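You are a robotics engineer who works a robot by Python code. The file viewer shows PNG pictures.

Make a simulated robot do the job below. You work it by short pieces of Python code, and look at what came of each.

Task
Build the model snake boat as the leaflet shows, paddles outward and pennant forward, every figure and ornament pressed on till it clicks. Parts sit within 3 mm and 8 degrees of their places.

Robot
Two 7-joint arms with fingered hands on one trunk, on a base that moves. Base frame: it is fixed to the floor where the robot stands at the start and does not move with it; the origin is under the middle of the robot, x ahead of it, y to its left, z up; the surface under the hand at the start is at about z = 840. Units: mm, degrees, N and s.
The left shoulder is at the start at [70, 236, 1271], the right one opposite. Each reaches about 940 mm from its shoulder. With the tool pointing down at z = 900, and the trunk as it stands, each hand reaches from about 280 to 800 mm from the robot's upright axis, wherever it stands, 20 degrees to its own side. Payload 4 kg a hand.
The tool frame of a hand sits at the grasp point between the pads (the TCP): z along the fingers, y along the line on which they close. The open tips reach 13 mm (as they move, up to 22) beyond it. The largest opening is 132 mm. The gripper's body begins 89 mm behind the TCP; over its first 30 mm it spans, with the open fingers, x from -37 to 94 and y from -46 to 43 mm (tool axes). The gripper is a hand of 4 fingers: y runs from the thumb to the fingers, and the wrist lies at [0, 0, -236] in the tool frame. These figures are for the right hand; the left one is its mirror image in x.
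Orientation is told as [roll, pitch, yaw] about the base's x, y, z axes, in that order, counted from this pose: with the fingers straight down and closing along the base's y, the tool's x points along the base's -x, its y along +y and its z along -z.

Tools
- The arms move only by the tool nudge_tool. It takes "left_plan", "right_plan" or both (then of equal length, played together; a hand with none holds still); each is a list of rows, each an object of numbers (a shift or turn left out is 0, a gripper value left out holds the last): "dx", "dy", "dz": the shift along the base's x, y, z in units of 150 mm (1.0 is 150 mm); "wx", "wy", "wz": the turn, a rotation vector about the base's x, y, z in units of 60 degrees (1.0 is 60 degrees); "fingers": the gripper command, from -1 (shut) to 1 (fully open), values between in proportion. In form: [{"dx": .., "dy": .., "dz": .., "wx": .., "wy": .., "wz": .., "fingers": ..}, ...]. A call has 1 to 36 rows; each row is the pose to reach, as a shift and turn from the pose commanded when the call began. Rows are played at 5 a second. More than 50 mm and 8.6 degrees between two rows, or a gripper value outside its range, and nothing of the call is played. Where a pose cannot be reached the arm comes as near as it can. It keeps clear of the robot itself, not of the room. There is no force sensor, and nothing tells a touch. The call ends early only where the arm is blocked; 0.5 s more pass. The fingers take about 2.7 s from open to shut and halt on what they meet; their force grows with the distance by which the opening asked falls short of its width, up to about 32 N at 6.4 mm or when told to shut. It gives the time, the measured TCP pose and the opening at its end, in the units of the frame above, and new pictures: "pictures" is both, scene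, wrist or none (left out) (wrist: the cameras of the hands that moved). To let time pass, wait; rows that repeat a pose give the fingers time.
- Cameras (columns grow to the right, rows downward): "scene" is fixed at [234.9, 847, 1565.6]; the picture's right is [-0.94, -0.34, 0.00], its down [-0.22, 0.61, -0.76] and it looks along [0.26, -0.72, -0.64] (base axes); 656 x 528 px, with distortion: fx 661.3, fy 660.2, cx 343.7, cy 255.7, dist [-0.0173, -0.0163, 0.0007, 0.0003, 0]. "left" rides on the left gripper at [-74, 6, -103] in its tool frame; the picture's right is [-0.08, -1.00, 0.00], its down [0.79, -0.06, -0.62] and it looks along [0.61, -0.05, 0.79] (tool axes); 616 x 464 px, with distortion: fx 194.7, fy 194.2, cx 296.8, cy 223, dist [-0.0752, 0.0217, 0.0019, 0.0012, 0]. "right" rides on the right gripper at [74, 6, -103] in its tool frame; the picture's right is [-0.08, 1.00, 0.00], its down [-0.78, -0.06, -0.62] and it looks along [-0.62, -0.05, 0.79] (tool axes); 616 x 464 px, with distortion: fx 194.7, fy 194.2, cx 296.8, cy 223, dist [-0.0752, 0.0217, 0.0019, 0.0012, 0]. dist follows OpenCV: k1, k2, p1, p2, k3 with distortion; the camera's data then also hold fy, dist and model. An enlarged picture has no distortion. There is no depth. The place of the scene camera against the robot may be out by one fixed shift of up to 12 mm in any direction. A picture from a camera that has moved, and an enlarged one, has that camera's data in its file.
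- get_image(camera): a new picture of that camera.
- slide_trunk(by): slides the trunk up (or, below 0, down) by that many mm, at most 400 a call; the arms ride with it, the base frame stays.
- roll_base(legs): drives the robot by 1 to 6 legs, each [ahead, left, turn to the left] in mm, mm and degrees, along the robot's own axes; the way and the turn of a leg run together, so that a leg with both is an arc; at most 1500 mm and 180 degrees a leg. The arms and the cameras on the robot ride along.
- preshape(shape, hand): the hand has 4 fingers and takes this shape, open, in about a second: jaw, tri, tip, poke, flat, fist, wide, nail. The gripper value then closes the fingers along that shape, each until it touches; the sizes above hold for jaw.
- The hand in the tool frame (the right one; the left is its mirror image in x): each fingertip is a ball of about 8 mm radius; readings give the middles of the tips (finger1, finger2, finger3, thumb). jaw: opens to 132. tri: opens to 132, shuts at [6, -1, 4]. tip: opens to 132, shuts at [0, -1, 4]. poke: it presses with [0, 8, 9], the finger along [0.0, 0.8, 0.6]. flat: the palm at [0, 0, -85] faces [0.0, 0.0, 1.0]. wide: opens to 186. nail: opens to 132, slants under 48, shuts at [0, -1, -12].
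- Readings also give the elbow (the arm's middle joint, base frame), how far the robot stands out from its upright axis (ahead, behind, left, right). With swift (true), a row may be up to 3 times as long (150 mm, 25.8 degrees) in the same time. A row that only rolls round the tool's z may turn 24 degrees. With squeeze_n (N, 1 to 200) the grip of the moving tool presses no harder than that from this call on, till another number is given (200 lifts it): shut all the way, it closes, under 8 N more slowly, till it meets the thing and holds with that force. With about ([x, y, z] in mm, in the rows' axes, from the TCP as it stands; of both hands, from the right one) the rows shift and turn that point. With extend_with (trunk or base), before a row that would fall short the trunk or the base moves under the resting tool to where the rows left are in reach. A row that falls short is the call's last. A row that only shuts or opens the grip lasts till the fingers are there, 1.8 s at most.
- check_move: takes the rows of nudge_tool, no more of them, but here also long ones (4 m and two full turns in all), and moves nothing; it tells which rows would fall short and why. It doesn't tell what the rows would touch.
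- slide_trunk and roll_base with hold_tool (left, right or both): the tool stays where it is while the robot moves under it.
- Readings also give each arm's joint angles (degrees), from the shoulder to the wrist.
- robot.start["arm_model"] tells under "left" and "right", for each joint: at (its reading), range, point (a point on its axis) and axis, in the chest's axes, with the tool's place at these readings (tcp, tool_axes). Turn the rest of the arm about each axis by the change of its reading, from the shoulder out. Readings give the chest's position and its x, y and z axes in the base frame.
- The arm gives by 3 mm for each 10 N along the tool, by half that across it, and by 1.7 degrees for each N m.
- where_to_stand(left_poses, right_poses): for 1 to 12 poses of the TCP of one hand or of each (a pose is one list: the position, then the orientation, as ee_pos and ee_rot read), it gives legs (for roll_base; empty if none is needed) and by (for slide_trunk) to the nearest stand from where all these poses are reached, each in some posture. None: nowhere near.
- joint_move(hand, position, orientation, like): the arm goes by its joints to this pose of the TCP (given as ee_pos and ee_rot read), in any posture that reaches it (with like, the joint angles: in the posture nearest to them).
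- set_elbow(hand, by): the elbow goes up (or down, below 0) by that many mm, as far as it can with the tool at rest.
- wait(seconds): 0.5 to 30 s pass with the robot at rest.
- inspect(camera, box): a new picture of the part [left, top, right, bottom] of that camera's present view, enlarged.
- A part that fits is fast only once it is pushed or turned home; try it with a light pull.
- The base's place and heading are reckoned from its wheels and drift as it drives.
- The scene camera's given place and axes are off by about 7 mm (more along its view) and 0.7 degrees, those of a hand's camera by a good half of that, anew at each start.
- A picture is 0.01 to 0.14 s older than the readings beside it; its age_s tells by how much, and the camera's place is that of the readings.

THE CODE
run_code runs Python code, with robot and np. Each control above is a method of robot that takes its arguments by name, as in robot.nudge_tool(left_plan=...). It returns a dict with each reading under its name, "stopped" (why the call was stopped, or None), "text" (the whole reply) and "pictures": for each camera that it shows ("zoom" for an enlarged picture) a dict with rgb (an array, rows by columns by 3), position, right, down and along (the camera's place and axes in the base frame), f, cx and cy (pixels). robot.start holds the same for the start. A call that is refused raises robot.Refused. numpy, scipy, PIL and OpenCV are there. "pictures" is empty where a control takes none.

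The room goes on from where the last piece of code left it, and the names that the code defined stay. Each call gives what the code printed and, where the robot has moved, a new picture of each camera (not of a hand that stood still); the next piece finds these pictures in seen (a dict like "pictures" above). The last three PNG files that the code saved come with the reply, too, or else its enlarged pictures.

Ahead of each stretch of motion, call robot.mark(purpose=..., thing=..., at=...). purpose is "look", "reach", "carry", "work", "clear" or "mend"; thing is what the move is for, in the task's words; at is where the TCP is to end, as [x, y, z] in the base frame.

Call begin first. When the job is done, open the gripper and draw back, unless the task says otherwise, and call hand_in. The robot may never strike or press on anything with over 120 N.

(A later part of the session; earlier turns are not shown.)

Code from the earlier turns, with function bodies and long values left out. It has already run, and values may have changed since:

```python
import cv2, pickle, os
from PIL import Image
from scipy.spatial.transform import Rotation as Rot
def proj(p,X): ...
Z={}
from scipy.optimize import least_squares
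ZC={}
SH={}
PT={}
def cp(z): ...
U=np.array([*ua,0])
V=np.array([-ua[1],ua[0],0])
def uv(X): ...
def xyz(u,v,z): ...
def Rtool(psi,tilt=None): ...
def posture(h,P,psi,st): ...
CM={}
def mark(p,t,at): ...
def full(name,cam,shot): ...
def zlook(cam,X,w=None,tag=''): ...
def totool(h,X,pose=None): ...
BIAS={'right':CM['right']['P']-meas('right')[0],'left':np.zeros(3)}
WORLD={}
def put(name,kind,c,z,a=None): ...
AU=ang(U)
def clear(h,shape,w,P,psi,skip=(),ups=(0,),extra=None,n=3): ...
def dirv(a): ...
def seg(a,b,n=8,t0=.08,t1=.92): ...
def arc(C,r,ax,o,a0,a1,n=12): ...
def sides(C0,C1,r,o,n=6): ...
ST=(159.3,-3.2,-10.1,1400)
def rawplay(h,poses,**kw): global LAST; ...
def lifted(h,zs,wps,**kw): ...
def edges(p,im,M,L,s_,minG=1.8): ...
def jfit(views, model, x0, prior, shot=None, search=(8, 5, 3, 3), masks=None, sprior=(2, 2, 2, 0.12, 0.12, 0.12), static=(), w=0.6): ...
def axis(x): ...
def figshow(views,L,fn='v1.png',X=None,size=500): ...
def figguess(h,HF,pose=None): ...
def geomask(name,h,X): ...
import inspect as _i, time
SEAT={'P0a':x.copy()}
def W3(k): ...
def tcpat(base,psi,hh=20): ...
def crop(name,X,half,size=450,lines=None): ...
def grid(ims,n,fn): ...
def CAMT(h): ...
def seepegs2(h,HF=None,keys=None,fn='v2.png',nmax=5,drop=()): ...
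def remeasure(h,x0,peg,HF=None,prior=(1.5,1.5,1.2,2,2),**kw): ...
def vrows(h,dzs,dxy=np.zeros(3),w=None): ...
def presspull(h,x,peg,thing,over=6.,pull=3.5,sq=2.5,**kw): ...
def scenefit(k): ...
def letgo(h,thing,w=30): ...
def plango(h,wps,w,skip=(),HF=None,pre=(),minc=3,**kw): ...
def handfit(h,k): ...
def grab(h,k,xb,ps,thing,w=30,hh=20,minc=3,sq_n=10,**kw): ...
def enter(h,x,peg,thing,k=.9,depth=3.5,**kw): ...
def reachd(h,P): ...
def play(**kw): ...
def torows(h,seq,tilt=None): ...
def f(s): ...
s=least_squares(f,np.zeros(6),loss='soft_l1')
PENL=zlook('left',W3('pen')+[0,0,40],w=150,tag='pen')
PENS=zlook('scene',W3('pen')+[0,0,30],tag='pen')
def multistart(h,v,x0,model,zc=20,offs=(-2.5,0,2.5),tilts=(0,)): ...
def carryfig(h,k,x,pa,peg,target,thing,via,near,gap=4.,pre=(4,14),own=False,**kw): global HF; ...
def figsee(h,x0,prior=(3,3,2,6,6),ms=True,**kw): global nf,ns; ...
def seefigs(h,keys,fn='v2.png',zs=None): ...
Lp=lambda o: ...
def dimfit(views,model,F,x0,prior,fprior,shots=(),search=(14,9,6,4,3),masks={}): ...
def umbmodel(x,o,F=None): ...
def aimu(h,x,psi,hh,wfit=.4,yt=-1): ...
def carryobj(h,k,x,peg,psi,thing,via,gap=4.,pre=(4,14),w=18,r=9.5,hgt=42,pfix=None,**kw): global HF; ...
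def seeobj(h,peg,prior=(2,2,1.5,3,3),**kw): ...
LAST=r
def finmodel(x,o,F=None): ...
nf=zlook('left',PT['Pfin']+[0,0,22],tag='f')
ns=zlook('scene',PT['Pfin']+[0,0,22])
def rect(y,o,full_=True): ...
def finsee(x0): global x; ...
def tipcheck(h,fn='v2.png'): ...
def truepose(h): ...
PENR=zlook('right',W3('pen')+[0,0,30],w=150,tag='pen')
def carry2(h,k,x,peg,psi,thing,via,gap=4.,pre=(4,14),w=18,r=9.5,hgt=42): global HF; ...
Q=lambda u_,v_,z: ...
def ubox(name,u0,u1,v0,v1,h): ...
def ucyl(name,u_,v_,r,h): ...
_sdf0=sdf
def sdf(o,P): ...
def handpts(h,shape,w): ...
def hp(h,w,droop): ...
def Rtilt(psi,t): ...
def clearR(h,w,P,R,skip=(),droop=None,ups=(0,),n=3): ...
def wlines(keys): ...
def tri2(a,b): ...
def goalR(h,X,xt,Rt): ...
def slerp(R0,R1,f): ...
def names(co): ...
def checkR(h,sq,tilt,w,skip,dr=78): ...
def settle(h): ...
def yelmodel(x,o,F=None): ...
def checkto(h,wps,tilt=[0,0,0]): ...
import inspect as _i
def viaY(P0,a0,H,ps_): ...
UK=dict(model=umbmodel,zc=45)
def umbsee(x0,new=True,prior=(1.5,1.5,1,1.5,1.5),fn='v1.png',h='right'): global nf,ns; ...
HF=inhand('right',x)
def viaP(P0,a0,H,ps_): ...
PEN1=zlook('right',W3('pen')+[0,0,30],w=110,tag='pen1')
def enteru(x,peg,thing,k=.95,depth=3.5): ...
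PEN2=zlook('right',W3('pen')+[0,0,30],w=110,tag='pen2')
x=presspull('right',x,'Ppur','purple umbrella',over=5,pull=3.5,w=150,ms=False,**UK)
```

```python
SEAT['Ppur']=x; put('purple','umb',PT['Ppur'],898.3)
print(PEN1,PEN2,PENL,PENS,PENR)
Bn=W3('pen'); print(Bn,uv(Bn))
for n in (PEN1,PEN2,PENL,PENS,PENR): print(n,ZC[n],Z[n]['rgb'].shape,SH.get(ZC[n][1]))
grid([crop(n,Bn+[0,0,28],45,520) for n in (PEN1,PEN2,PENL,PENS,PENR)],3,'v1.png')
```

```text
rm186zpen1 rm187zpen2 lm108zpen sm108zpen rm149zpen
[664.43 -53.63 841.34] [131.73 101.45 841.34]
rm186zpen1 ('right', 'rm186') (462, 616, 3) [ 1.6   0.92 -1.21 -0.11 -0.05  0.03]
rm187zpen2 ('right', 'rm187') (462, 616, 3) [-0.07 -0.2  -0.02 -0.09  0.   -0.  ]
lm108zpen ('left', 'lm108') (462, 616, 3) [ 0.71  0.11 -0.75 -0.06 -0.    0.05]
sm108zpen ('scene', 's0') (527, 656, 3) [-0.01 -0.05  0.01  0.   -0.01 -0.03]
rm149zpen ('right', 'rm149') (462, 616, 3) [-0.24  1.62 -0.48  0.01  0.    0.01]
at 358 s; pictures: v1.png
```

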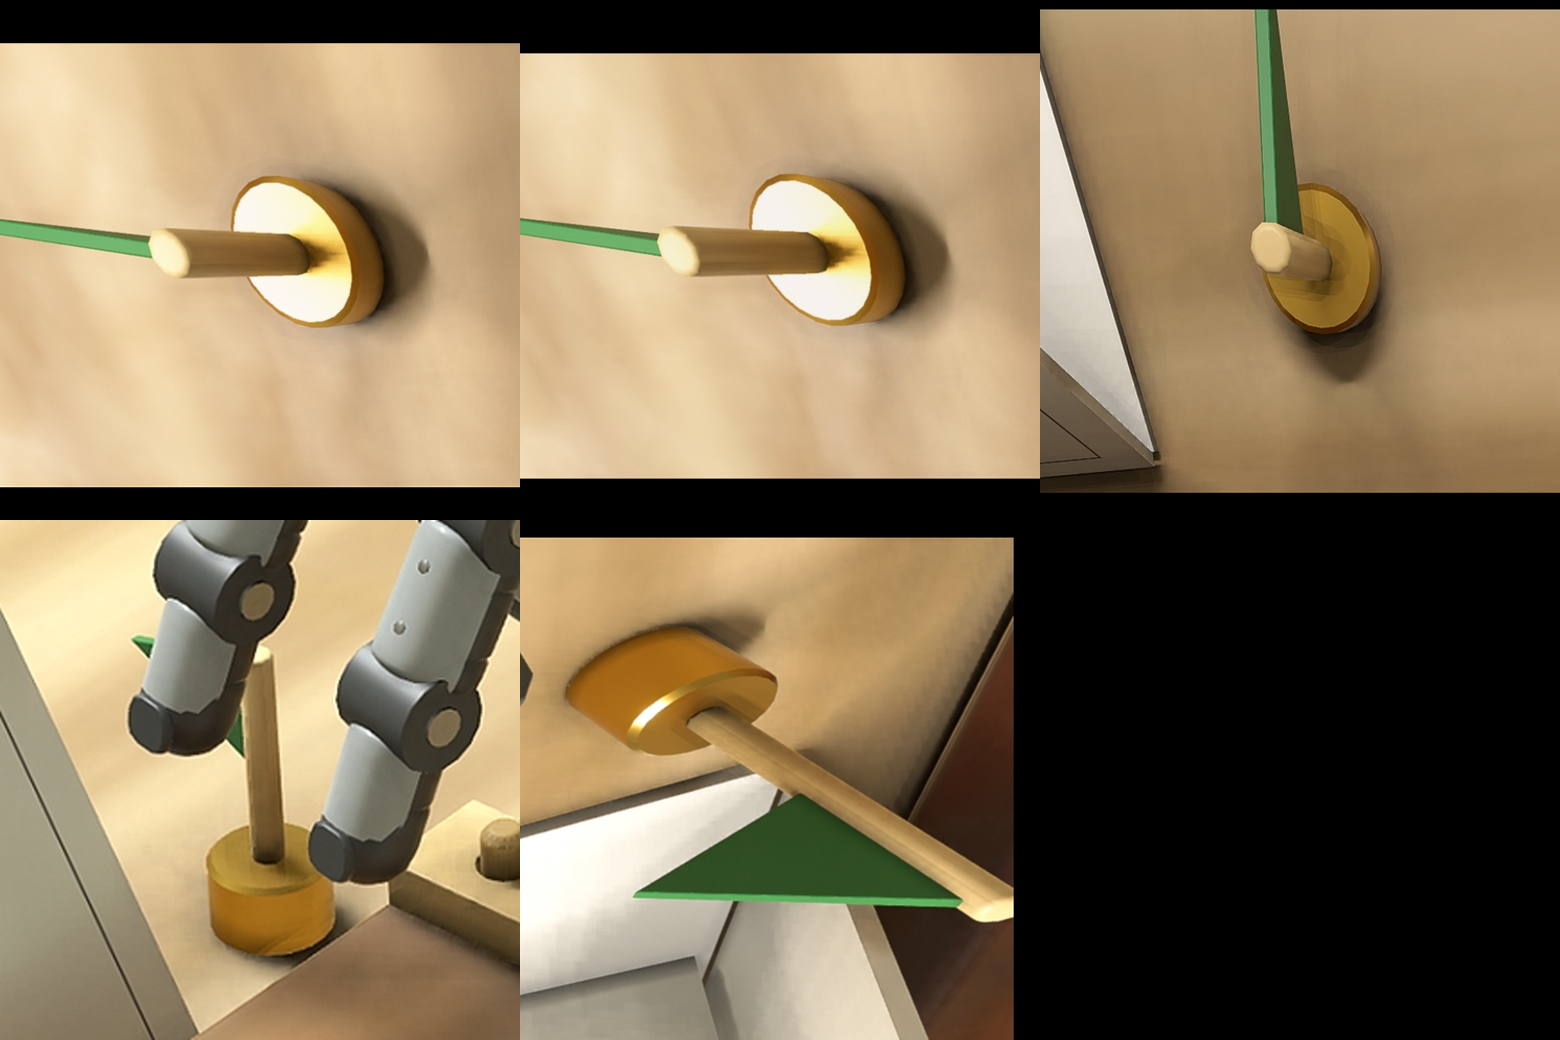

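```python
def uncrop(name,X,half,size,px):
    p=cp(name); c=proj(p,X); hw=half*p['f']/((np.array(X)-p['position'])@p['along']); n=int(2*hw); x0,y0=int(c[0]-hw),int(c[1]-hw); sc=size/n
    return (np.array(px,float)+.5)/sc-.5+[x0,y0]
def tri_(obs,X0):
    s=least_squares(lambda X:np.concatenate([(proj(cp(n),X)-q)*((X-cp(n)['position'])@cp(n)['along'])/cp(n)['f'] for n,q in obs]),X0); return s.x,np.round(s.fun,1)
Xc=Bn+[0,0,28]; uc=lambda n,px:(n,uncrop(n,Xc,45,520,px))
top,r_=tri_([uc(PEN1,(168,252)),uc(PEN2,(677-520,251)),uc(PENL,(1271-1040,247)),uc(PENS,(259,654-520)),uc(PENR,(993-520,908-520))],Xc); print('top',uv(top),top[2]-Bn[2],r_)
bt,r_=tri_([uc(PEN1,(295,253)),uc(PEN2,(815-520,251)),uc(PENL,(1316-1040,260)),uc(PENS,(267,856-520)),uc(PENR,(706-520,715-520))],Xc); print('basetop',uv(bt),bt[2]-Bn[2],r_)
tip,r_=tri_([uc(PENS,(133,640-520)),uc(PENR,(636-520,894-520))],Xc); print('tip',uv(tip),tip[2]-Bn[2],r_,np.linalg.norm((tip-top)[:2]),np.degrees(np.arctan2(*(tip-top)[1::-1])))
lo,r_=tri_([uc(PENS,(243,757-520)),uc(PENR,(803-520,794-520))],Xc); print('low root',uv(lo),lo[2]-Bn[2],r_)
for n in(PEN1,PEN2,PENL): print(n,proj(cp(n),tip))
grid([np.ascontiguousarray(Z[n]['rgb']) for n in (PEN1,PENL)],2,'v1.png')
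```

```text
top [132.78 101.63 896.55] 55.20765368182185 [ 0.3 -0.3  0.9 -0.1  0.4  0.2 -0.3 -1.1 -0.6  0.7]
basetop [132.72 101.11 855.32] 13.976834876442467 [ 0.3  0.   0.5  0.4  0.8  0.9  0.7 -1.5 -1.3  1.1]
tip [135.35 132.95 883.4 ] 42.06187150345079 [ 0.6  0.2 -0.3  0.6] 31.426073455063925 -23.540226574112832
low root [131.44 102.8  873.8 ] 32.461286578833665 [ 1.8  0.4 -0.7  1.6]
rm186zpen1 [ 48.72 202.52]
rm187zpen2 [ 33.05 201.03]
lm108zpen [278.16 -67.37]
at 358 s; pictures: v1.png
```

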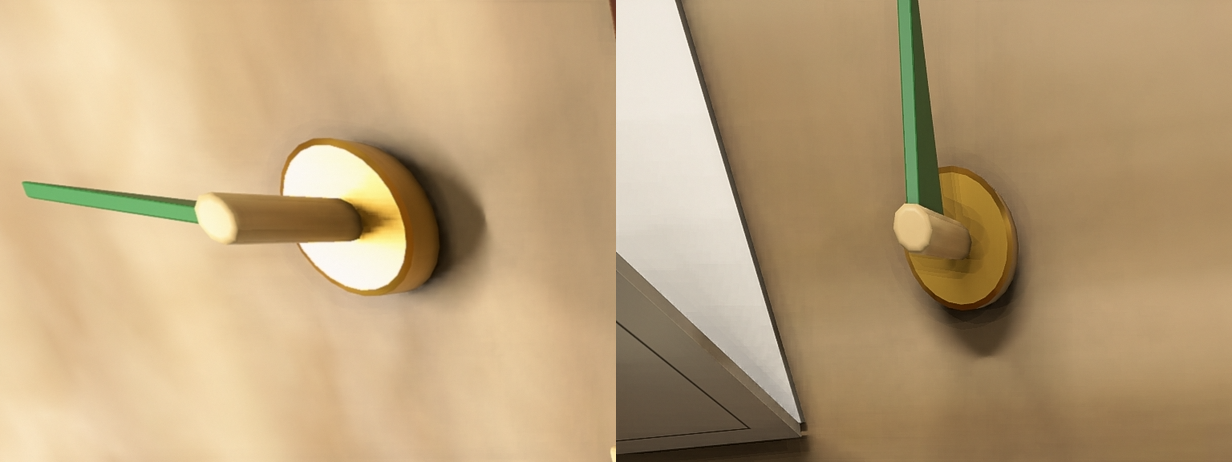

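```python
PENF=dict(rb=11.,hb=13.,rs=2.8,ht=56.,za=33.,zb=54.,zt=43.,L=33.,th=1.)
def penmodel(x,o,F=None):
    F=F or PENF; B=x[:3]; ax=axis(x); P=lambda z:B+ax*z
    d=dirv(x[5]); d=d-ax*(d@ax); d/=np.linalg.norm(d); nn=np.cross(ax,d); s=np.sign((o-B)@nn)
    L=[arc(P(0),F['rb'],ax,o,-80,80,20)]+sides(P(0),P(F['hb']-1),F['rb'],o,4)+[arc(P(F['hb']-.6),F['rb']-.3,ax,o,100,150,6),arc(P(F['hb']-.6),F['rb']-.3,ax,o,210,260,6)]
    L+=sides(P(F['hb']+1),P(F['za']-1),F['rs'],o,6)+sides(P(F['zb']-8),P(F['ht']-1),F['rs'],o,3)+[arc(P(F['ht']-.3),F['rs']-.3,ax,o,110,250,6)]
    r0=2.; tip=P(F['zt'])+d*F['L']; up=P(F['zb'])+d*r0; lo=P(F['za'])+d*r0
    L+=[seg(up+k*nn*F['th'],tip+k*nn*F['th'],12,.2,.97) for k in(1,-1)]
    # lower edge only where the face is seen well
    e=(o-P(F['zt'])); e/=np.linalg.norm(e)
    if abs(e@nn)>.1: L+=[seg(lo+s*nn*F['th'],tip+s*nn*F['th'],10,.2,.9)]
    else: L+=[seg(tip+nn*F['th']*.6,tip-nn*F['th']*.6,3)]
    return L
views=[PEN1,PEN2,PENL,PENS,PENR]
ims_={v:cv2.GaussianBlur(Z[v]['rgb'].astype(np.float32),(0,0),0.9) for v in views}
ks=list(PENF); x0=np.r_[xyz(132.7,101.2,841.2),0,0,-23.]
y0=np.r_[x0,[PENF[k] for k in ks],np.zeros(3*len(views))]; pr=np.r_[2,2,.5,.05,.05,5,[2.]*len(ks),[.5]*3,[1.5]*3,[2.]*3,[.3]*3,[2.]*3]; y=y0.copy()
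def modv(y,i,o):
    xx=y[:6].copy(); xx[:3]+=y[6+len(ks)+3*i:6+len(ks)+3*i+3]; return penmodel(xx,o,dict(zip(ks,y[6:6+len(ks)])))
MS={v:np.zeros(ims_[v].shape[:2],bool) for v in views}
g_=Z[PENS]['rgb'].astype(float); MS[PENS]=cv2.dilate(((g_.max(2)-g_.min(2))<22).astype(np.uint8),np.ones((7,7)))>0
for S_ in (20,14,9,6,4,3):
    D=[(i,cp(v))+edges(cp(v),ims_[v],MS[v],modv(y,i,cp(v)['position']),S_) for i,v in enumerate(views)]
    f=lambda y:np.r_[np.concatenate([((proj(p,np.vstack(modv(y,i,p['position'])))-E)*nr).sum(1)[ok] for i,p,E,nr,ok in D]),(y-y0)/pr]
    s=least_squares(f,y,loss='cauchy',f_scale=max(.9,S_/4)); y=s.x
print(np.median(abs(s.fun)),uv(y[:3]),y[5],dict(zip(ks,np.round(y[6:6+len(ks)],2))),y[6+len(ks):].reshape(-1,3))
grid([crop(v,Bn+[0,0,28]+V*6,48,520,lines=modv(y,i,cp(v)['position'])) for i,v in enumerate(views)],3,'v1.png')
```

```text
Traceback (most recent call last):
  File "code244", line 25, in <module>
    s=least_squares(f,y,loss='cauchy',f_scale=max(.9,S_/4)); y=s.x
  File "code244", line 24, in <lambda>
    f=lambda y:np.r_[np.concatenate([((proj(p,np.vstack(modv(y,i,p['position'])))-E)*nr).sum(1)[ok] for i,p,E,nr,ok in D]),(y-y0)/pr]
                                       ~~~~~~~~~~~~~~~~~~~~~~~~~~~~~~~~~~~~~~~~~~^~
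ValueError: operands could not be broadcast together with shapes (98,2) (91,2)
at 358 s; pictures: none, as the robot has not moved
```

```python
def penmodel(x,o,F=None):
    F=F or PENF; B=x[:3]; ax=axis(x); P=lambda z:B+ax*z
    d=dirv(x[5]); d=d-ax*(d@ax); d/=np.linalg.norm(d); nn=np.cross(ax,d); s=np.sign((o-B)@nn)
    L=[arc(P(0),F['rb'],ax,o,-80,80,20)]+sides(P(0),P(F['hb']-1),F['rb'],o,4)+[arc(P(F['hb']-.6),F['rb']-.3,ax,o,100,150,6),arc(P(F['hb']-.6),F['rb']-.3,ax,o,210,260,6)]
    L+=sides(P(F['hb']+1),P(F['za']-1),F['rs'],o,6)+sides(P(F['zb']-8),P(F['ht']-1),F['rs'],o,3)+[arc(P(F['ht']-.3),F['rs']-.3,ax,o,110,250,6)]
    r0=2.; tip=P(F['zt'])+d*F['L']; up=P(F['zb'])+d*r0; lo=P(F['za'])+d*r0
    L+=[seg(up+k*nn*F['th'],tip+k*nn*F['th'],12,.2,.97) for k in(1,-1)]
    L+=[seg(lo+s*nn*F['th'],tip+s*nn*F['th'],10,.3,.95),seg(tip+nn*F['th']*.6,tip-nn*F['th']*.6,3)]
    return L
y=y0.copy()
for S_ in (20,14,9,6,4,3):
    D=[(i,cp(v))+edges(cp(v),ims_[v],MS[v],modv(y,i,cp(v)['position']),S_) for i,v in enumerate(views)]
    f=lambda y:np.r_[np.concatenate([((proj(p,np.vstack(modv(y,i,p['position'])))-E)*nr).sum(1)[ok] for i,p,E,nr,ok in D]),(y-y0)/pr]
    s=least_squares(f,y,loss='cauchy',f_scale=max(.9,S_/4)); y=s.x
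print(np.median(abs(s.fun)),uv(y[:3]),y[5],dict(zip(ks,np.round(y[6:6+len(ks)],2).tolist())),y[6+len(ks):].reshape(-1,3))
grid([crop(v,Bn+[0,0,28]+V*6,48,520,lines=modv(y,i,cp(v)['position'])) for i,v in enumerate(views)],3,'v1.png')
```

```text
0.40129055829010085 [132.5  101.64 840.91] -26.617886210585514 {'rb': 10.59, 'hb': 14.16, 'rs': 2.94, 'ht': 55.94, 'za': 32.11, 'zb': 53.64, 'zt': 42.87, 'L': 33.76, 'th': 1.01} [[ 0.12 -0.1  -0.07]
 [ 0.25 -0.44  0.19]
 [ 1.12  1.5  -7.79]
 [-0.04  0.04 -1.17]
 [-1.65 -0.43  0.49]]
at 358 s; pictures: v1.png
```

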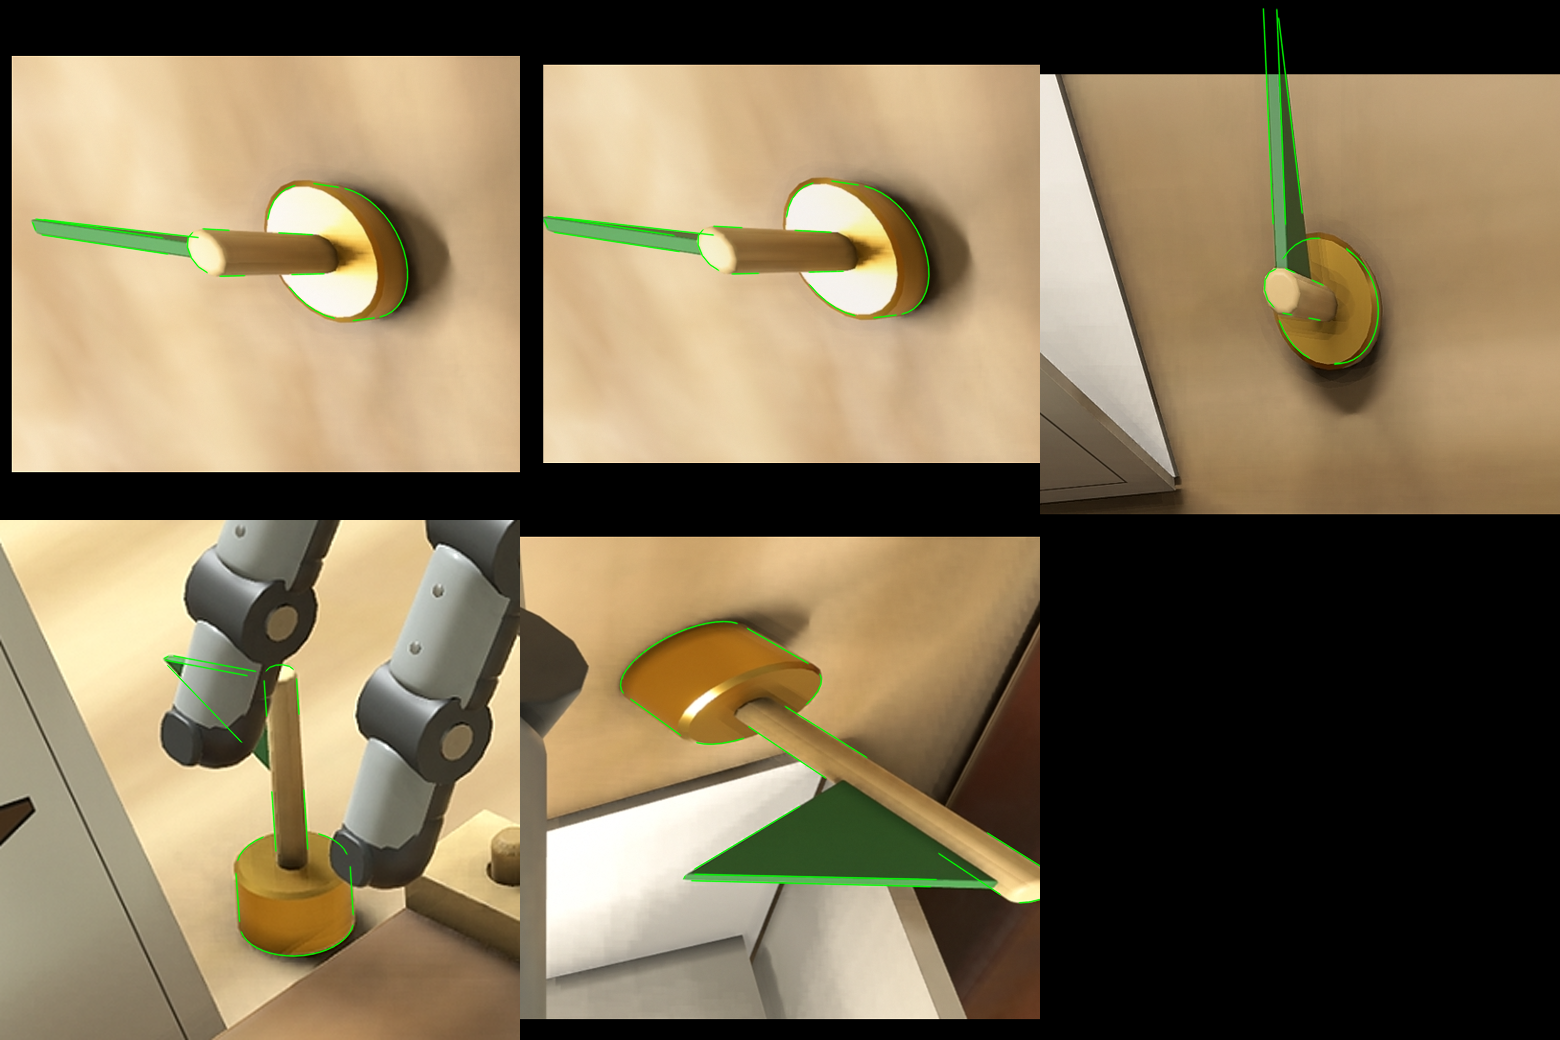

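```python
PENF.update(rb=10.8,hb=14.,rs=2.95,ht=56.,za=32.,zb=53.8,zt=43.,L=33.8,th=1.)
xp=np.r_[xyz(132.5,101.6,840.9),0,0,-26.6]; WORLD['pen']['c']=xp[:2].copy()
def flagpts(x):
    B=x[:3]; ax=axis(x); d=dirv(x[5]); d=d-ax*(d@ax); return np.array([B+ax*z+d*r for r in np.linspace(0,34,18) for z in np.linspace(32+11*r/34,54-11*r/34,7)]+[B+ax*z for z in(55,56)])
def flagclear(x,T,ps,w,ups=(0,10,20,30,40)):
    W=hp('right',w,None)@Rtool(ps).T+T; Fp=flagpts(x); Fp=Fp[np.linalg.norm((Fp-x[:3])[:,:2],axis=1)>3.5]
    return round(min(np.linalg.norm((W+[0,0,u])[:,None]-Fp[None],axis=2).min() for u in ups)-1,1)
for ps in range(140,211,5):
    T=tcpat(xp[:3],ps,24); p2=ps-82.2; T2=tcpat(PT['Ppen']-[0,0,9],p2,24)
    print(ps,clear('right','tip',24,T,ps,skip=('pen',),ups=(0,15,30,60),n=3),flagclear(xp,T,ps,24),flagclear(xp,T,ps,4,(0,)),'|',clear('right','tip',22,T2,p2,skip=('pen','Ppen'),ups=(0,15,30),n=2),np.round(posture('right',T,ps,ST)[0]))
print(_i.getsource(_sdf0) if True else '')
```

```text
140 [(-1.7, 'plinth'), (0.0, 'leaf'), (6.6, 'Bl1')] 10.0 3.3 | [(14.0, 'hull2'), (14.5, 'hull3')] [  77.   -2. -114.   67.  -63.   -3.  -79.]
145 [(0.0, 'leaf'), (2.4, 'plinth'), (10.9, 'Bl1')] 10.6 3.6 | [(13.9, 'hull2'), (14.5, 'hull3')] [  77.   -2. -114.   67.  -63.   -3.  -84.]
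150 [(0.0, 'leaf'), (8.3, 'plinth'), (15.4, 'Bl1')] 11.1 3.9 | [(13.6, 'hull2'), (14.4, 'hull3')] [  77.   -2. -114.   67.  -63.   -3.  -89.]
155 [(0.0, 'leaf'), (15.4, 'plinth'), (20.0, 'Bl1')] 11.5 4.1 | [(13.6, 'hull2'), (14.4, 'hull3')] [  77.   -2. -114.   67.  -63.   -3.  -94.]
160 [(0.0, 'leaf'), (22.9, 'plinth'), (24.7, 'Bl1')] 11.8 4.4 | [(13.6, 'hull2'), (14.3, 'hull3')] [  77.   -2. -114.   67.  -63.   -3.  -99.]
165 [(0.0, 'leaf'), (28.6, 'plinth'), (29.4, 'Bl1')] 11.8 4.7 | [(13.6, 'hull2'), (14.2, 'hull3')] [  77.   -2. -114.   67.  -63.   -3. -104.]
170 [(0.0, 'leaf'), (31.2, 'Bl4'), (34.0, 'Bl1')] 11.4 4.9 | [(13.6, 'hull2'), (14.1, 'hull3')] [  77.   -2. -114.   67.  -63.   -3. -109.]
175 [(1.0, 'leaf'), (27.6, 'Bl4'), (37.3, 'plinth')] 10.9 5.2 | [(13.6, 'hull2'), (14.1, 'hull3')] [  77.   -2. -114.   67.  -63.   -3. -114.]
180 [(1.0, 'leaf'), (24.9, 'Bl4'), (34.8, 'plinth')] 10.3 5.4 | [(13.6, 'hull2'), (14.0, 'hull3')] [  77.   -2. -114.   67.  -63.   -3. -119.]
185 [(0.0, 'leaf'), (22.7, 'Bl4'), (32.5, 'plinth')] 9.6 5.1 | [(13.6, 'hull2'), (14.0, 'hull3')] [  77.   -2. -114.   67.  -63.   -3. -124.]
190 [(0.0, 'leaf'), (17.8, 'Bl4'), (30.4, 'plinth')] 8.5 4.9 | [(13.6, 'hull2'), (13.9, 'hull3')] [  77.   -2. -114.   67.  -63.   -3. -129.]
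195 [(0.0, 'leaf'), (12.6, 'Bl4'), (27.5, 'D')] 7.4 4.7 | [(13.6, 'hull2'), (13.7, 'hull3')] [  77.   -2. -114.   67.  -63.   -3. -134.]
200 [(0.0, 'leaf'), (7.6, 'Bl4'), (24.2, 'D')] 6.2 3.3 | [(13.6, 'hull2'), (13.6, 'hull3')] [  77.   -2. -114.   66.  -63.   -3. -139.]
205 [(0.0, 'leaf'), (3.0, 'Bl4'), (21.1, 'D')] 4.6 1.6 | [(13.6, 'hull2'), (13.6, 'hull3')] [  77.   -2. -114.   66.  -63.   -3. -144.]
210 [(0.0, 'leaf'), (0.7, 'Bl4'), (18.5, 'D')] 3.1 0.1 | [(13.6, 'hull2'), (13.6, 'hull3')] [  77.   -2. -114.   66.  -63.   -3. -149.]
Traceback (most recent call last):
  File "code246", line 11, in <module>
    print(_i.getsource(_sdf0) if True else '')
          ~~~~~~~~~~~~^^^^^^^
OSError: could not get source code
at 358 s; pictures: none, as the robot has not moved
```

```python
o=WORLD['leaf']; print(o)
for ps in (160,170,180):
    T=tcpat(xp[:3],ps,24); Wt=hp('right',24,None); W=Wt@Rtool(ps).T+T
    for up in (0,30,60):
        d=sdf(o,W+[0,0,up]); i=d.argmin(); print(ps,up,round(d[i],1),Wt[i],uv(W[i]+[0,0,up]),(d<3).sum())
# test the leaflet sdf
for q in ([80,90,860],[95,90,860],[100,110,900],[80,150,900],[80,250,900],[80,200,1100],[80,230,1150]): print(q,sdf(o,xyz(*q)[None]))
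n=zlook('scene',xyz(90,130,950),w=260,tag='lf'); n2=full('rlf','right',ZC[nf][1])
L=[np.array([xyz(90,73+(z-844)*.56,z) for z in np.linspace(841,1107,12)]),np.array([xyz(u,71.5,841) for u in np.linspace(0,90,8)])]
def draw(nm,L,sc=1):
    im=cv2.resize(Z[nm]['rgb'],None,fx=sc,fy=sc,interpolation=cv2.INTER_CUBIC)
    for a in L: cv2.polylines(im,[np.round(((np.atleast_2d(proj(cp(nm),a))+.5)*sc-.5)*16).astype(np.int32)],False,(0,255,0),1,cv2.LINE_AA,4)
    return im
Image.fromarray(draw(n,L,1.5)).save('v1.png'); Image.fromarray(draw('rlf',L,2)).save('v2.png')
```

```text
{'kind': 'leaf', 'c': array([610.88, 102.66]), 'z': 0, 'a': None}
160 0 0.0 [  2.42 -43.64 -26.4 ] [ 89.91 104.88 895.6 ] 46
160 30 2.9 [ 11.51 -40.89 -17.29] [ 92.85 113.91 916.49] 1
160 60 12.9 [ 11.51 -39.4  -12.7 ] [ 94.34 113.88 941.9 ] 0
170 0 0.0 [ 11.5  -43.68 -34.19] [ 88.56 106.39 903.39] 13
170 30 4.4 [ 11.51 -39.4  -12.7 ] [ 92.79 107.06 911.9 ] 0
170 60 17.0 [ 11.51 -36.17  -9.12] [ 95.98 107.56 938.32] 0
180 0 1.0 [ 11.51 -40.89 -17.29] [ 91.03  99.6  886.49] 6
180 30 1.7 [ 94. -12. -89.] [ 91.71 187.   988.2 ] 3
180 60 1.7 [ 94. -12. -89.] [  91.71  187.   1018.2 ] 3
[80, 90, 860] [0.]
[95, 90, 860] [5.]
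[100, 110, 900] [10.]
[80, 150, 900] [0.]
[80, 250, 900] [0.]
[80, 200, 1100] [14.27]
[80, 230, 1150] [44.79]
at 358 s; pictures: v1.png, v2.png
```

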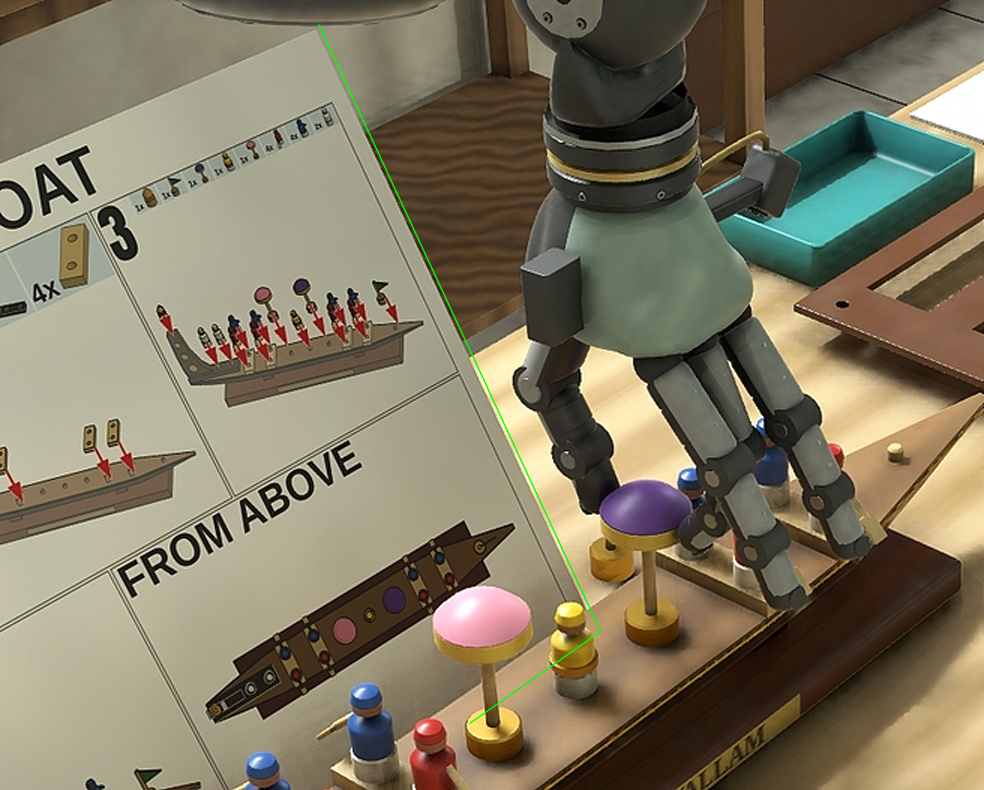

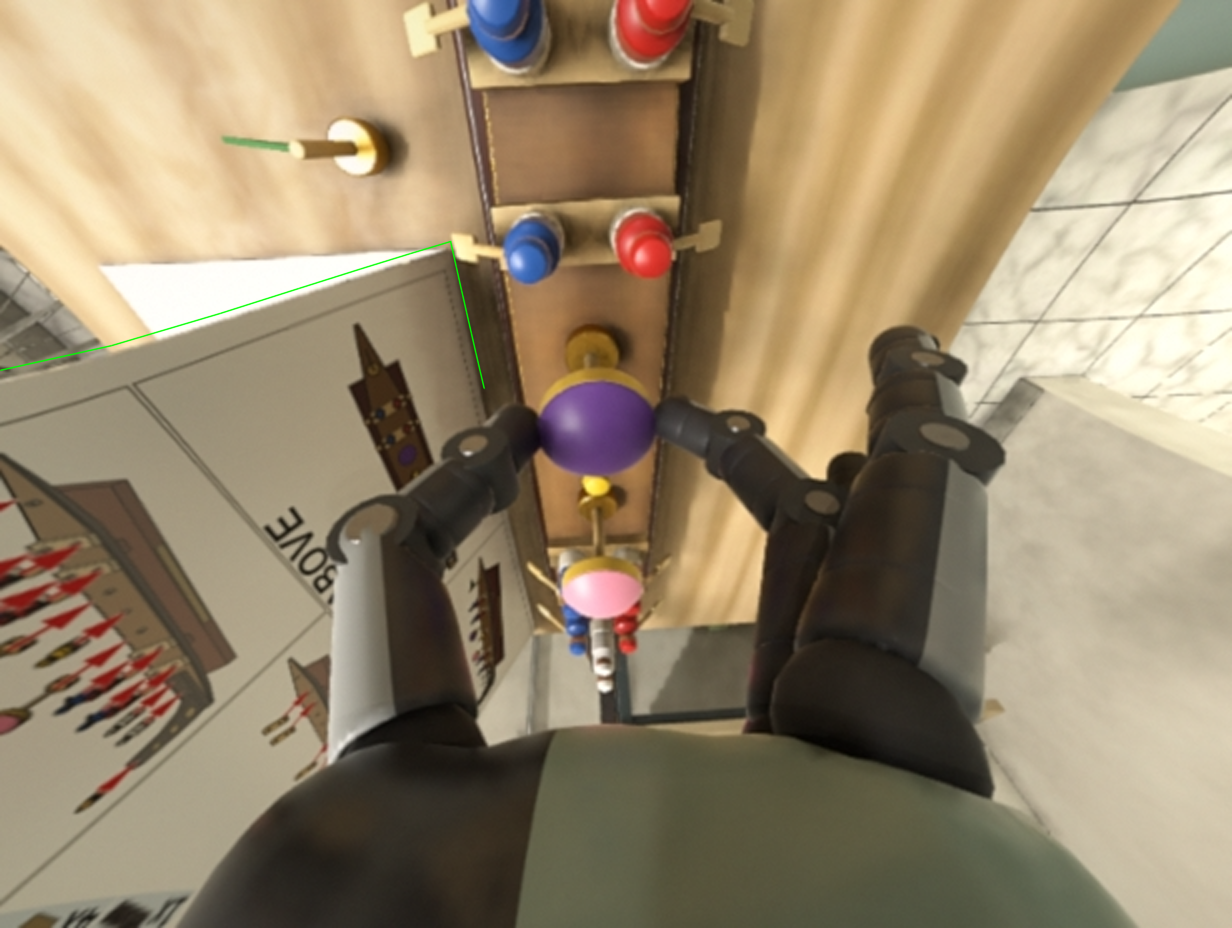

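```python
def Rlean(psi,t): return Rot.from_rotvec(np.radians(t)*dirv(psi+90)).as_matrix()@Rtool(psi)   # wrist leans towards direction psi (away from the camera)
print(-Rlean(170,15)[:,2],dirv(170))
def flagclearR(x,T,R,w,ups=(0,10,20,30,40)):
    W=hp('right',w,None)@R.T+T; Fp=flagpts(x); Fp=Fp[np.linalg.norm((Fp-x[:3])[:,:2],axis=1)>3.5]
    return round(min(np.linalg.norm((W+[0,0,u])[:,None]-Fp[None],axis=2).min() for u in ups)-1,1)
for t in (10,15,20):
  for ps in (165,170,175,180,185):
    R=Rlean(ps,t); T=xp[:3]+[0,0,24]-R@[0,-1,4.3]; R2=Rlean(ps-82.2,t); T2=PT['Ppen']+[0,0,15]-R2@[0,-1,4.3]
    print(t,ps,clearR('right',20,T,R,skip=('pen',),ups=(0,15,30,60),n=4),flagclearR(xp,T,R,20),'|',clearR('right',20,T2,R2,skip=('pen','Ppen'),droop=78,ups=(0,15,30),n=2))
```

```text
[-0.25  0.04  0.97] [-0.98  0.17  0.  ]
10 165 [(3.2, 'leaf'), (19.4, 'Bl4'), (22.6, 'Bl1'), (28.4, 'plinth')] 9.9 | [(13.6, 'hull2'), (13.7, 'hull3')]
10 170 [(3.8, 'leaf'), (16.0, 'Bl4'), (23.5, 'Bl1'), (35.0, 'plinth')] 9.5 | [(13.6, 'hull2'), (13.7, 'hull3')]
10 175 [(3.8, 'leaf'), (13.1, 'Bl4'), (23.9, 'Bl1'), (35.0, 'plinth')] 9.0 | [(13.6, 'hull2'), (13.6, 'hull3')]
10 180 [(4.2, 'leaf'), (12.1, 'Bl4'), (24.1, 'Bl1'), (31.8, 'D')] 8.5 | [(13.6, 'hull2'), (13.6, 'hull3')]
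10 185 [(1.6, 'leaf'), (13.6, 'Bl4'), (23.1, 'Bl1'), (27.6, 'D')] 7.6 | [(13.6, 'hull2'), (13.6, 'hull3')]
15 165 [(4.2, 'leaf'), (10.4, 'Bl4'), (13.8, 'Bl1'), (25.7, 'plinth')] 9.9 | [(13.5, 'hull2'), (13.6, 'hull3')]
15 170 [(4.1, 'leaf'), (6.7, 'Bl4'), (14.6, 'Bl1'), (29.5, 'P3f')] 9.5 | [(13.5, 'hull2'), (13.5, 'hull3')]
15 175 [(4.3, 'leaf'), (5.3, 'Bl4'), (14.9, 'Bl1'), (28.5, 'P3f')] 9.0 | [(13.5, 'hull2'), (13.5, 'hull3')]
15 180 [(5.6, 'leaf'), (6.2, 'Bl4'), (15.4, 'Bl1'), (27.5, 'D')] 8.4 | [(13.5, 'hull2'), (13.5, 'hull3')]
15 185 [(5.5, 'leaf'), (8.3, 'Bl4'), (14.1, 'Bl1'), (23.7, 'D')] 7.6 | [(13.5, 'hull2'), (13.5, 'hull3')]
20 165 [(2.5, 'Bl4'), (4.3, 'leaf'), (6.0, 'Bl1'), (23.3, 'plinth')] 9.9 | [(13.4, 'hull2'), (13.6, 'hull3')]
20 170 [(-2.2, 'Bl4'), (4.4, 'leaf'), (6.5, 'Bl1'), (22.0, 'P3f')] 9.5 | [(13.4, 'hull2'), (13.5, 'hull3')]
20 175 [(-1.2, 'Bl4'), (5.2, 'leaf'), (6.8, 'Bl1'), (21.8, 'P3f')] 9.0 | [(13.4, 'hull2'), (13.5, 'hull3')]
20 180 [(3.1, 'Bl4'), (6.4, 'leaf'), (7.5, 'Bl1'), (22.9, 'D')] 8.3 | [(13.4, 'hull2'), (13.4, 'hull3')]
20 185 [(3.1, 'Bl4'), (6.1, 'Bl1'), (8.1, 'leaf'), (19.4, 'D')] 7.5 | [(13.4, 'hull2'), (13.4, 'hull3')]
at 358 s; pictures: none, as the robot has not moved
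```

```python
p=cp('rlf')
for px in ((447,249),(300,294),(150,341),(20,376)):
    q=(np.array(px)+.5)/2-.5
    s=least_squares(lambda a:proj(p,xyz(a[0],73+(a[1]-844)*.56,a[1]))-q,[90,900]); print(px,s.x)
PS,TL=178,12
Rp=Rlean(PS,TL); Tg=xp[:3]+[0,0,24]-Rp@[0,-1,4.3]; Th=Tg+[0,0,44]+BIAS['right']
print(clearR('right',18,Tg,Rp,skip=('pen',),ups=(0,15,30,44),n=4),flagclearR(xp,Tg,Rp,18),uv(Tg))
def withR(sq,t1,f0=0,f1=1):
    c=CM['right']; T0=Rot.from_matrix(c['R']@Rtool(c['psi']).T).as_rotvec(); n=len(sq); out=[]
    for i,q in enumerate(sq):
        f=np.clip(((i+1)/n-f0)/(f1-f0),0,1); out.append((q[0],Rot.from_rotvec(T0+(np.radians(t1)-T0)*f).as_matrix()@Rtool(q[1])))
    return out
P0=CM['right']['P'].copy()
wps=[(xyz(66,8,1012),86),(xyz(128,72,1012),PS-22),(Th+U*6+[0,0,62],PS),(Th,PS)]
sq=lifted('right',[8,24],wps,wmax=8.2,rad=40); sr=withR(sq,TL*dirv(PS+90),.15,.85); ws=[54]*4+[18]*(len(sr)-4)
for (P,R),w,q in zip(sr,ws,sq): print(np.round(uv(P)),round(q[1]),clearR('right',54 if w>20 or q[1]<130 else 18,P,R,n=2),round(reachd('right',P)))
```

```text
(447, 249) [ 86.76 844.19]
(300, 294) [ 87.83 913.95]
(150, 341) [ 88.25 955.25]
(20, 376) [ 88.25 976.68]
[(5.1, 'leaf'), (9.9, 'Bl4'), (20.7, 'Bl1'), (32.0, 'hull')] 7.8 [133.72 101.03 869.11]
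[ 51.   1. 974.] 74 [(6.8, 'purple'), (40.1, 'R4')] 542
[ 51.   1. 990.] 74 [(9.8, 'purple'), (48.4, 'R4')] 537
[ 55.   3. 997.] 78 [(13.7, 'purple'), (47.7, 'R4')] 533
[  64.    8. 1006.] 85 [(21.1, 'purple'), (47.1, 'R4')] 526
[  71.   15. 1009.] 93 [(25.6, 'purple'), (45.9, 'R4')] 523
[  79.   21. 1011.] 100 [(31.4, 'purple'), (46.1, 'R4')] 521
[  86.   28. 1012.] 108 [(39.1, 'purple'), (47.3, 'Bl4')] 520
[  93.   36. 1012.] 116 [(46.6, 'purple'), (47.2, 'Bl4')] 519
[ 100.   43. 1012.] 124 [(49.8, 'Bl4'), (50.3, 'Bl1')] 519
[ 107.   50. 1012.] 132 [(52.4, 'Bl4'), (52.5, 'purple')] 519
[ 113.   58. 1011.] 140 [(57.1, 'Bl1'), (57.7, 'Bl4')] 520
[ 120.   65. 1009.] 148 [(58.5, 'Bl1'), (62.5, 'Bl4')] 521
[ 126.   74. 1005.] 155 [(61.6, 'Bl1'), (63.6, 'Bl4')] 524
[131.  83. 998.] 163 [(60.3, 'leaf'), (65.0, 'Bl4')] 529
[136.  93. 985.] 171 [(46.9, 'leaf'), (64.8, 'Bl4')] 538
[137. 103. 953.] 178 [(25.5, 'leaf'), (42.8, 'pen')] 555
[135. 103. 926.] 178 [(14.1, 'leaf'), (18.4, 'pen')] 567
[133. 103. 913.] 178 [(9.4, 'pen'), (10.6, 'leaf')] 573
at 358 s; pictures: none, as the robot has not moved
```

```python
def planof(h,poses):
    c=CM[h]; plan=[]
    for q in poses:
        d=(np.array(q[0])-c['P'])/150; w=Rot.from_matrix(q[1]@c['R'].T).as_rotvec(degrees=True)/60
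        plan.append({k:float(v) for k,v in dict(dx=d[0],dy=d[1],dz=d[2],wx=w[0],wy=w[1],wz=w[2]).items()})
    return plan
c=robot.check_move(right_plan=planof('right',sr))['text']; print(c); assert 'every row is in reach' in c
letgo('right','purple umbrella',54)
sq=lifted('right',[8,24],wps,wmax=8.2,rad=40); sr=withR(sq,TL*dirv(PS+90),.15,.85)
mark('reach','pennant',Th)
rawplay('right',[(P,R,18 if i>=5 else None) for i,(P,R) in enumerate(sr)])
CM['right']['psi']=float(PS)
time.sleep(.8)
def pensee(x0,prior=(2,2,.8,.1,.1,5),new=True,fn='v1.png',scene=True,search=(20,14,9,5,3,3),w=125):
    global nf,ns
    h='right'
    if new: nf=zlook(h,x0[:3]+[0,0,28]+dirv(x0[5])*6,w=w,tag='f'); ns=zlook('scene',x0[:3]+[0,0,28])
    sh=ZC[nf][1]; vs=[nf,ns] if scene else [nf]
    x,info=jfit(vs,penmodel,x0,np.array(prior,float),shot=sh,search=search,masks={v:geomask(v,h,x0[:3]+[0,0,20]) for v in vs}); print(info)
    figshow([nf,ns],lambda o:penmodel(x,o),fn,size=600); pose=truepose(h)
    print('base',uv(x[:3]),'flag',round(x[5],1),'off bow',round(x[5]-AU,1),'tilt uv',np.degrees([axis(x)@U,axis(x)@V]),'in tool',totool(h,x[:3],pose),'pinch pt',totool(h,x[:3]+axis(x)*24,pose))
    return x
xb=pensee(xp)
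```

```text
every row is in reach
right fingertips at the last pose, as now bent (base frame): [[682.0, -144.0, 920.0], [663.0, -81.0, 908.0], [636.0, -144.0, 911.0], [665.0, -28.0, 910.0]]
right t 359.7 stopped None pos [592.0, 56.2, 968.0] meas-cmd [-3.45  0.9   0.9 ] rot [2.2, -0.9, 73.7] w 53.1
right t 363.8 stopped None pos [662.1, -57.2, 913.3] meas-cmd [-3.3  -1.53  0.59] rot [0.1, 12.0, 177.6] w 18.4
rm191zf n=95/101 med=0.68 | sm191z n=62/101 med=0.34 shot [-0.01  2.94 -0.79  0.01  0.03  0.02]
base [132.26 101.56 839.92] flag -26.8 off bow 82.1 tilt uv [-0.03  0.04] in tool [-14.14  -1.    71.69] pinch pt [-9.16 -1.   48.21]
at 364 s; pictures: scene, right, v1.png
```

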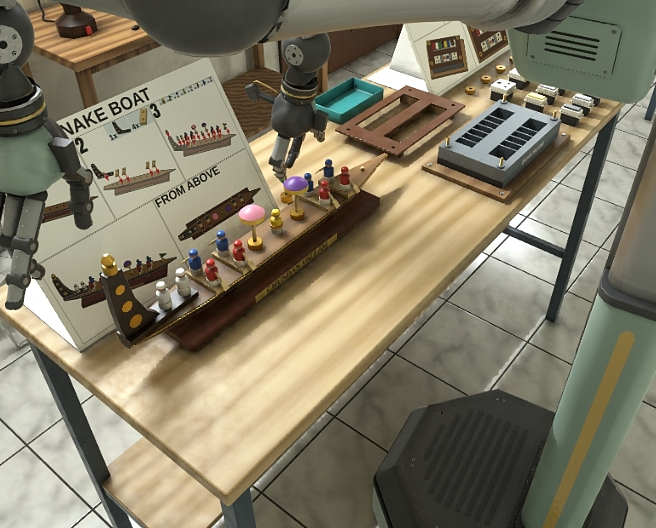

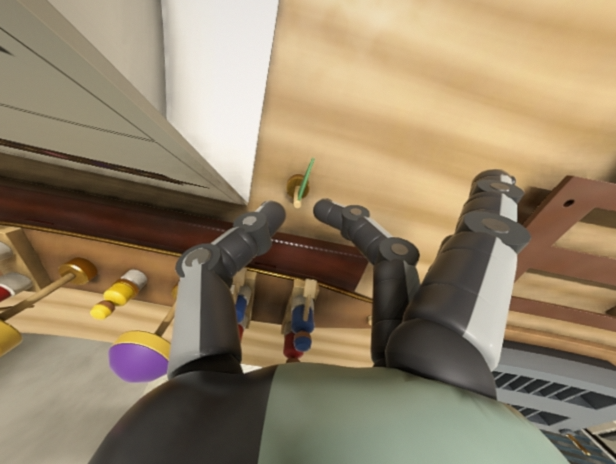

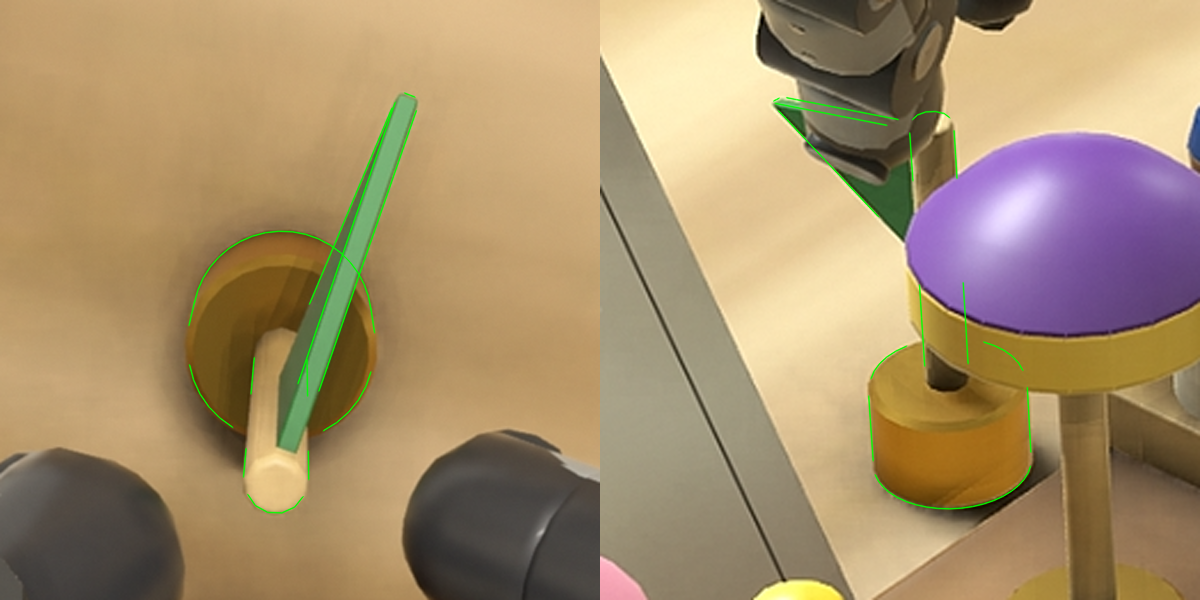

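```python
X=xb[:3]+[0,0,24.3]
T,Rc=goalR('right',X,[0,-1,4.3],Rp); P0=CM['right']['P'].copy(); R0_=CM['right']['R']
P,R=truepose('right'); off=P-P0; print(T-P0,off,np.degrees(Rot.from_matrix(Rc@R0_.T).as_rotvec()))
rows=[(np.r_[P0[:2]+(T-P0)[:2]*min(1,f*3),P0[2]+(T-P0)[2]*f],Rc) for f in (.2,.48,.75,.93,1)]
cl=[clearR('right',18,q[0]+off,Rp,skip=('pen',),n=2) for q in rows]; print(cl); assert min(c[0][0] for c in cl)>3.5
mark('reach','pennant',T); rawplay('right',rows); time.sleep(.4)
xb2=pensee(xb); print(LAST['right_fingertips'])
```

```text
[  0.1   -0.02 -44.55] [-2.06  0.56  0.28] [ 0.01 -0.07  0.48]
[[(10.7, 'leaf'), (25.9, 'Bl4')], [(10.1, 'leaf'), (17.9, 'Bl4')], [(6.4, 'leaf'), (10.2, 'Bl4')], [(5.1, 'leaf'), (9.8, 'Bl4')], [(4.8, 'leaf'), (9.3, 'Bl4')]]
right t 365.0 stopped None pos [663.2, -56.1, 869.6] meas-cmd [-2.29 -0.4   1.45] rot [0.1, 12.0, 178.0] w 18.4
rm192zf n=81/101 med=0.49 | sm192z n=25/101 med=0.12 shot [ 0.2   1.87  0.87 -0.05  0.05 -0.01]
base [132.78 102.   839.61] flag -27.2 off bow 81.7 tilt uv [0.03 0.03] in tool [-6.1  -0.67 29.62] pinch pt [-1.13 -0.62  6.14]
[[23.5, 103.1, -11.9], [-0.2, 16.1, 4.5], [-23.6, 103.5, -11.9], [0.4, -18.7, 4.2]]
at 365 s; pictures: scene, right, v1.png
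```

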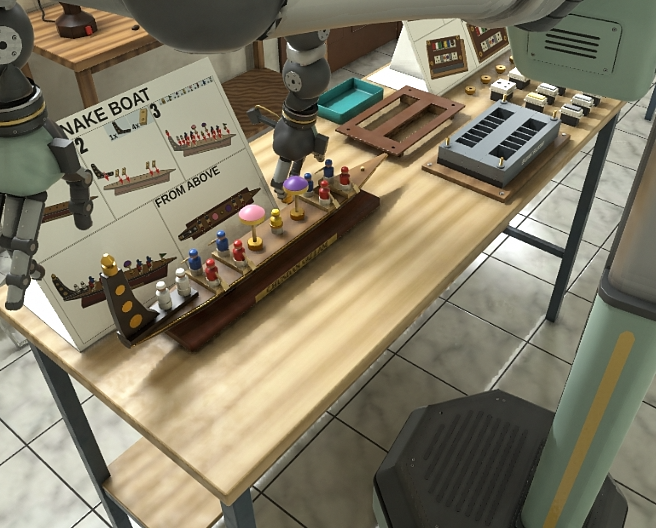

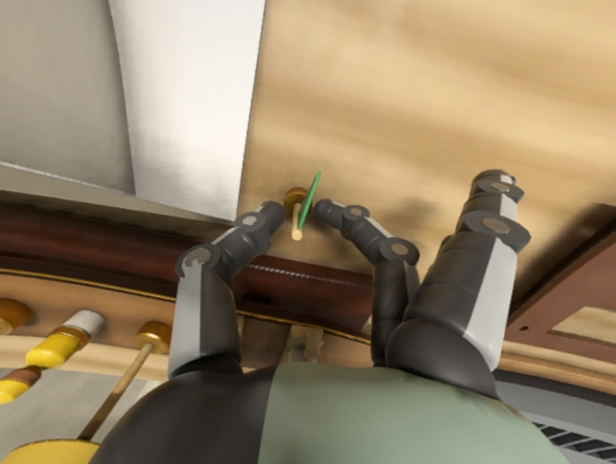

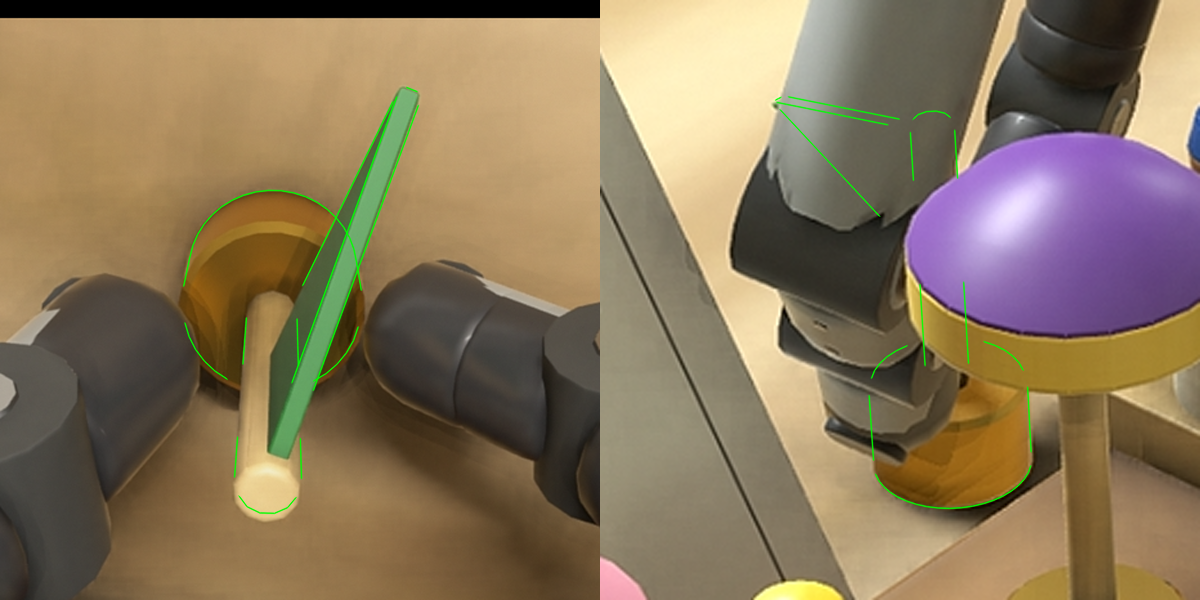

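```python
rawplay('right',[(CM['right']['P'],CM['right']['R'],0)],squeeze_n=10); print(LAST['right_fingertips'])
x=pensee(np.r_[xb2[:2],840.5,xb2[3:]],prior=(2,2,.8,3,3,10))
```

```text
right t 367.1 stopped None pos [663.7, -55.6, 869.2] meas-cmd [-1.79  0.1   1.05] rot [0.1, 12.0, 178.0] w 3.7
[[23.9, 86.5, -1.3], [-0.7, 8.2, 4.4], [-23.4, 87.9, -0.9], [0.0, -10.0, 3.6]]
rm193zf n=37/101 med=0.54 | sm193z n=25/101 med=0.56 shot [ 0.29  2.02  1.47  0.02 -0.   -0.01]
base [132.18 100.48 839.54] flag -28.8 off bow 80.1 tilt uv [-0.4  -0.18] in tool [-6.88  0.29 30.12] pinch pt [-1.99  0.16  6.63]
at 367 s; pictures: scene, right, v1.png
```

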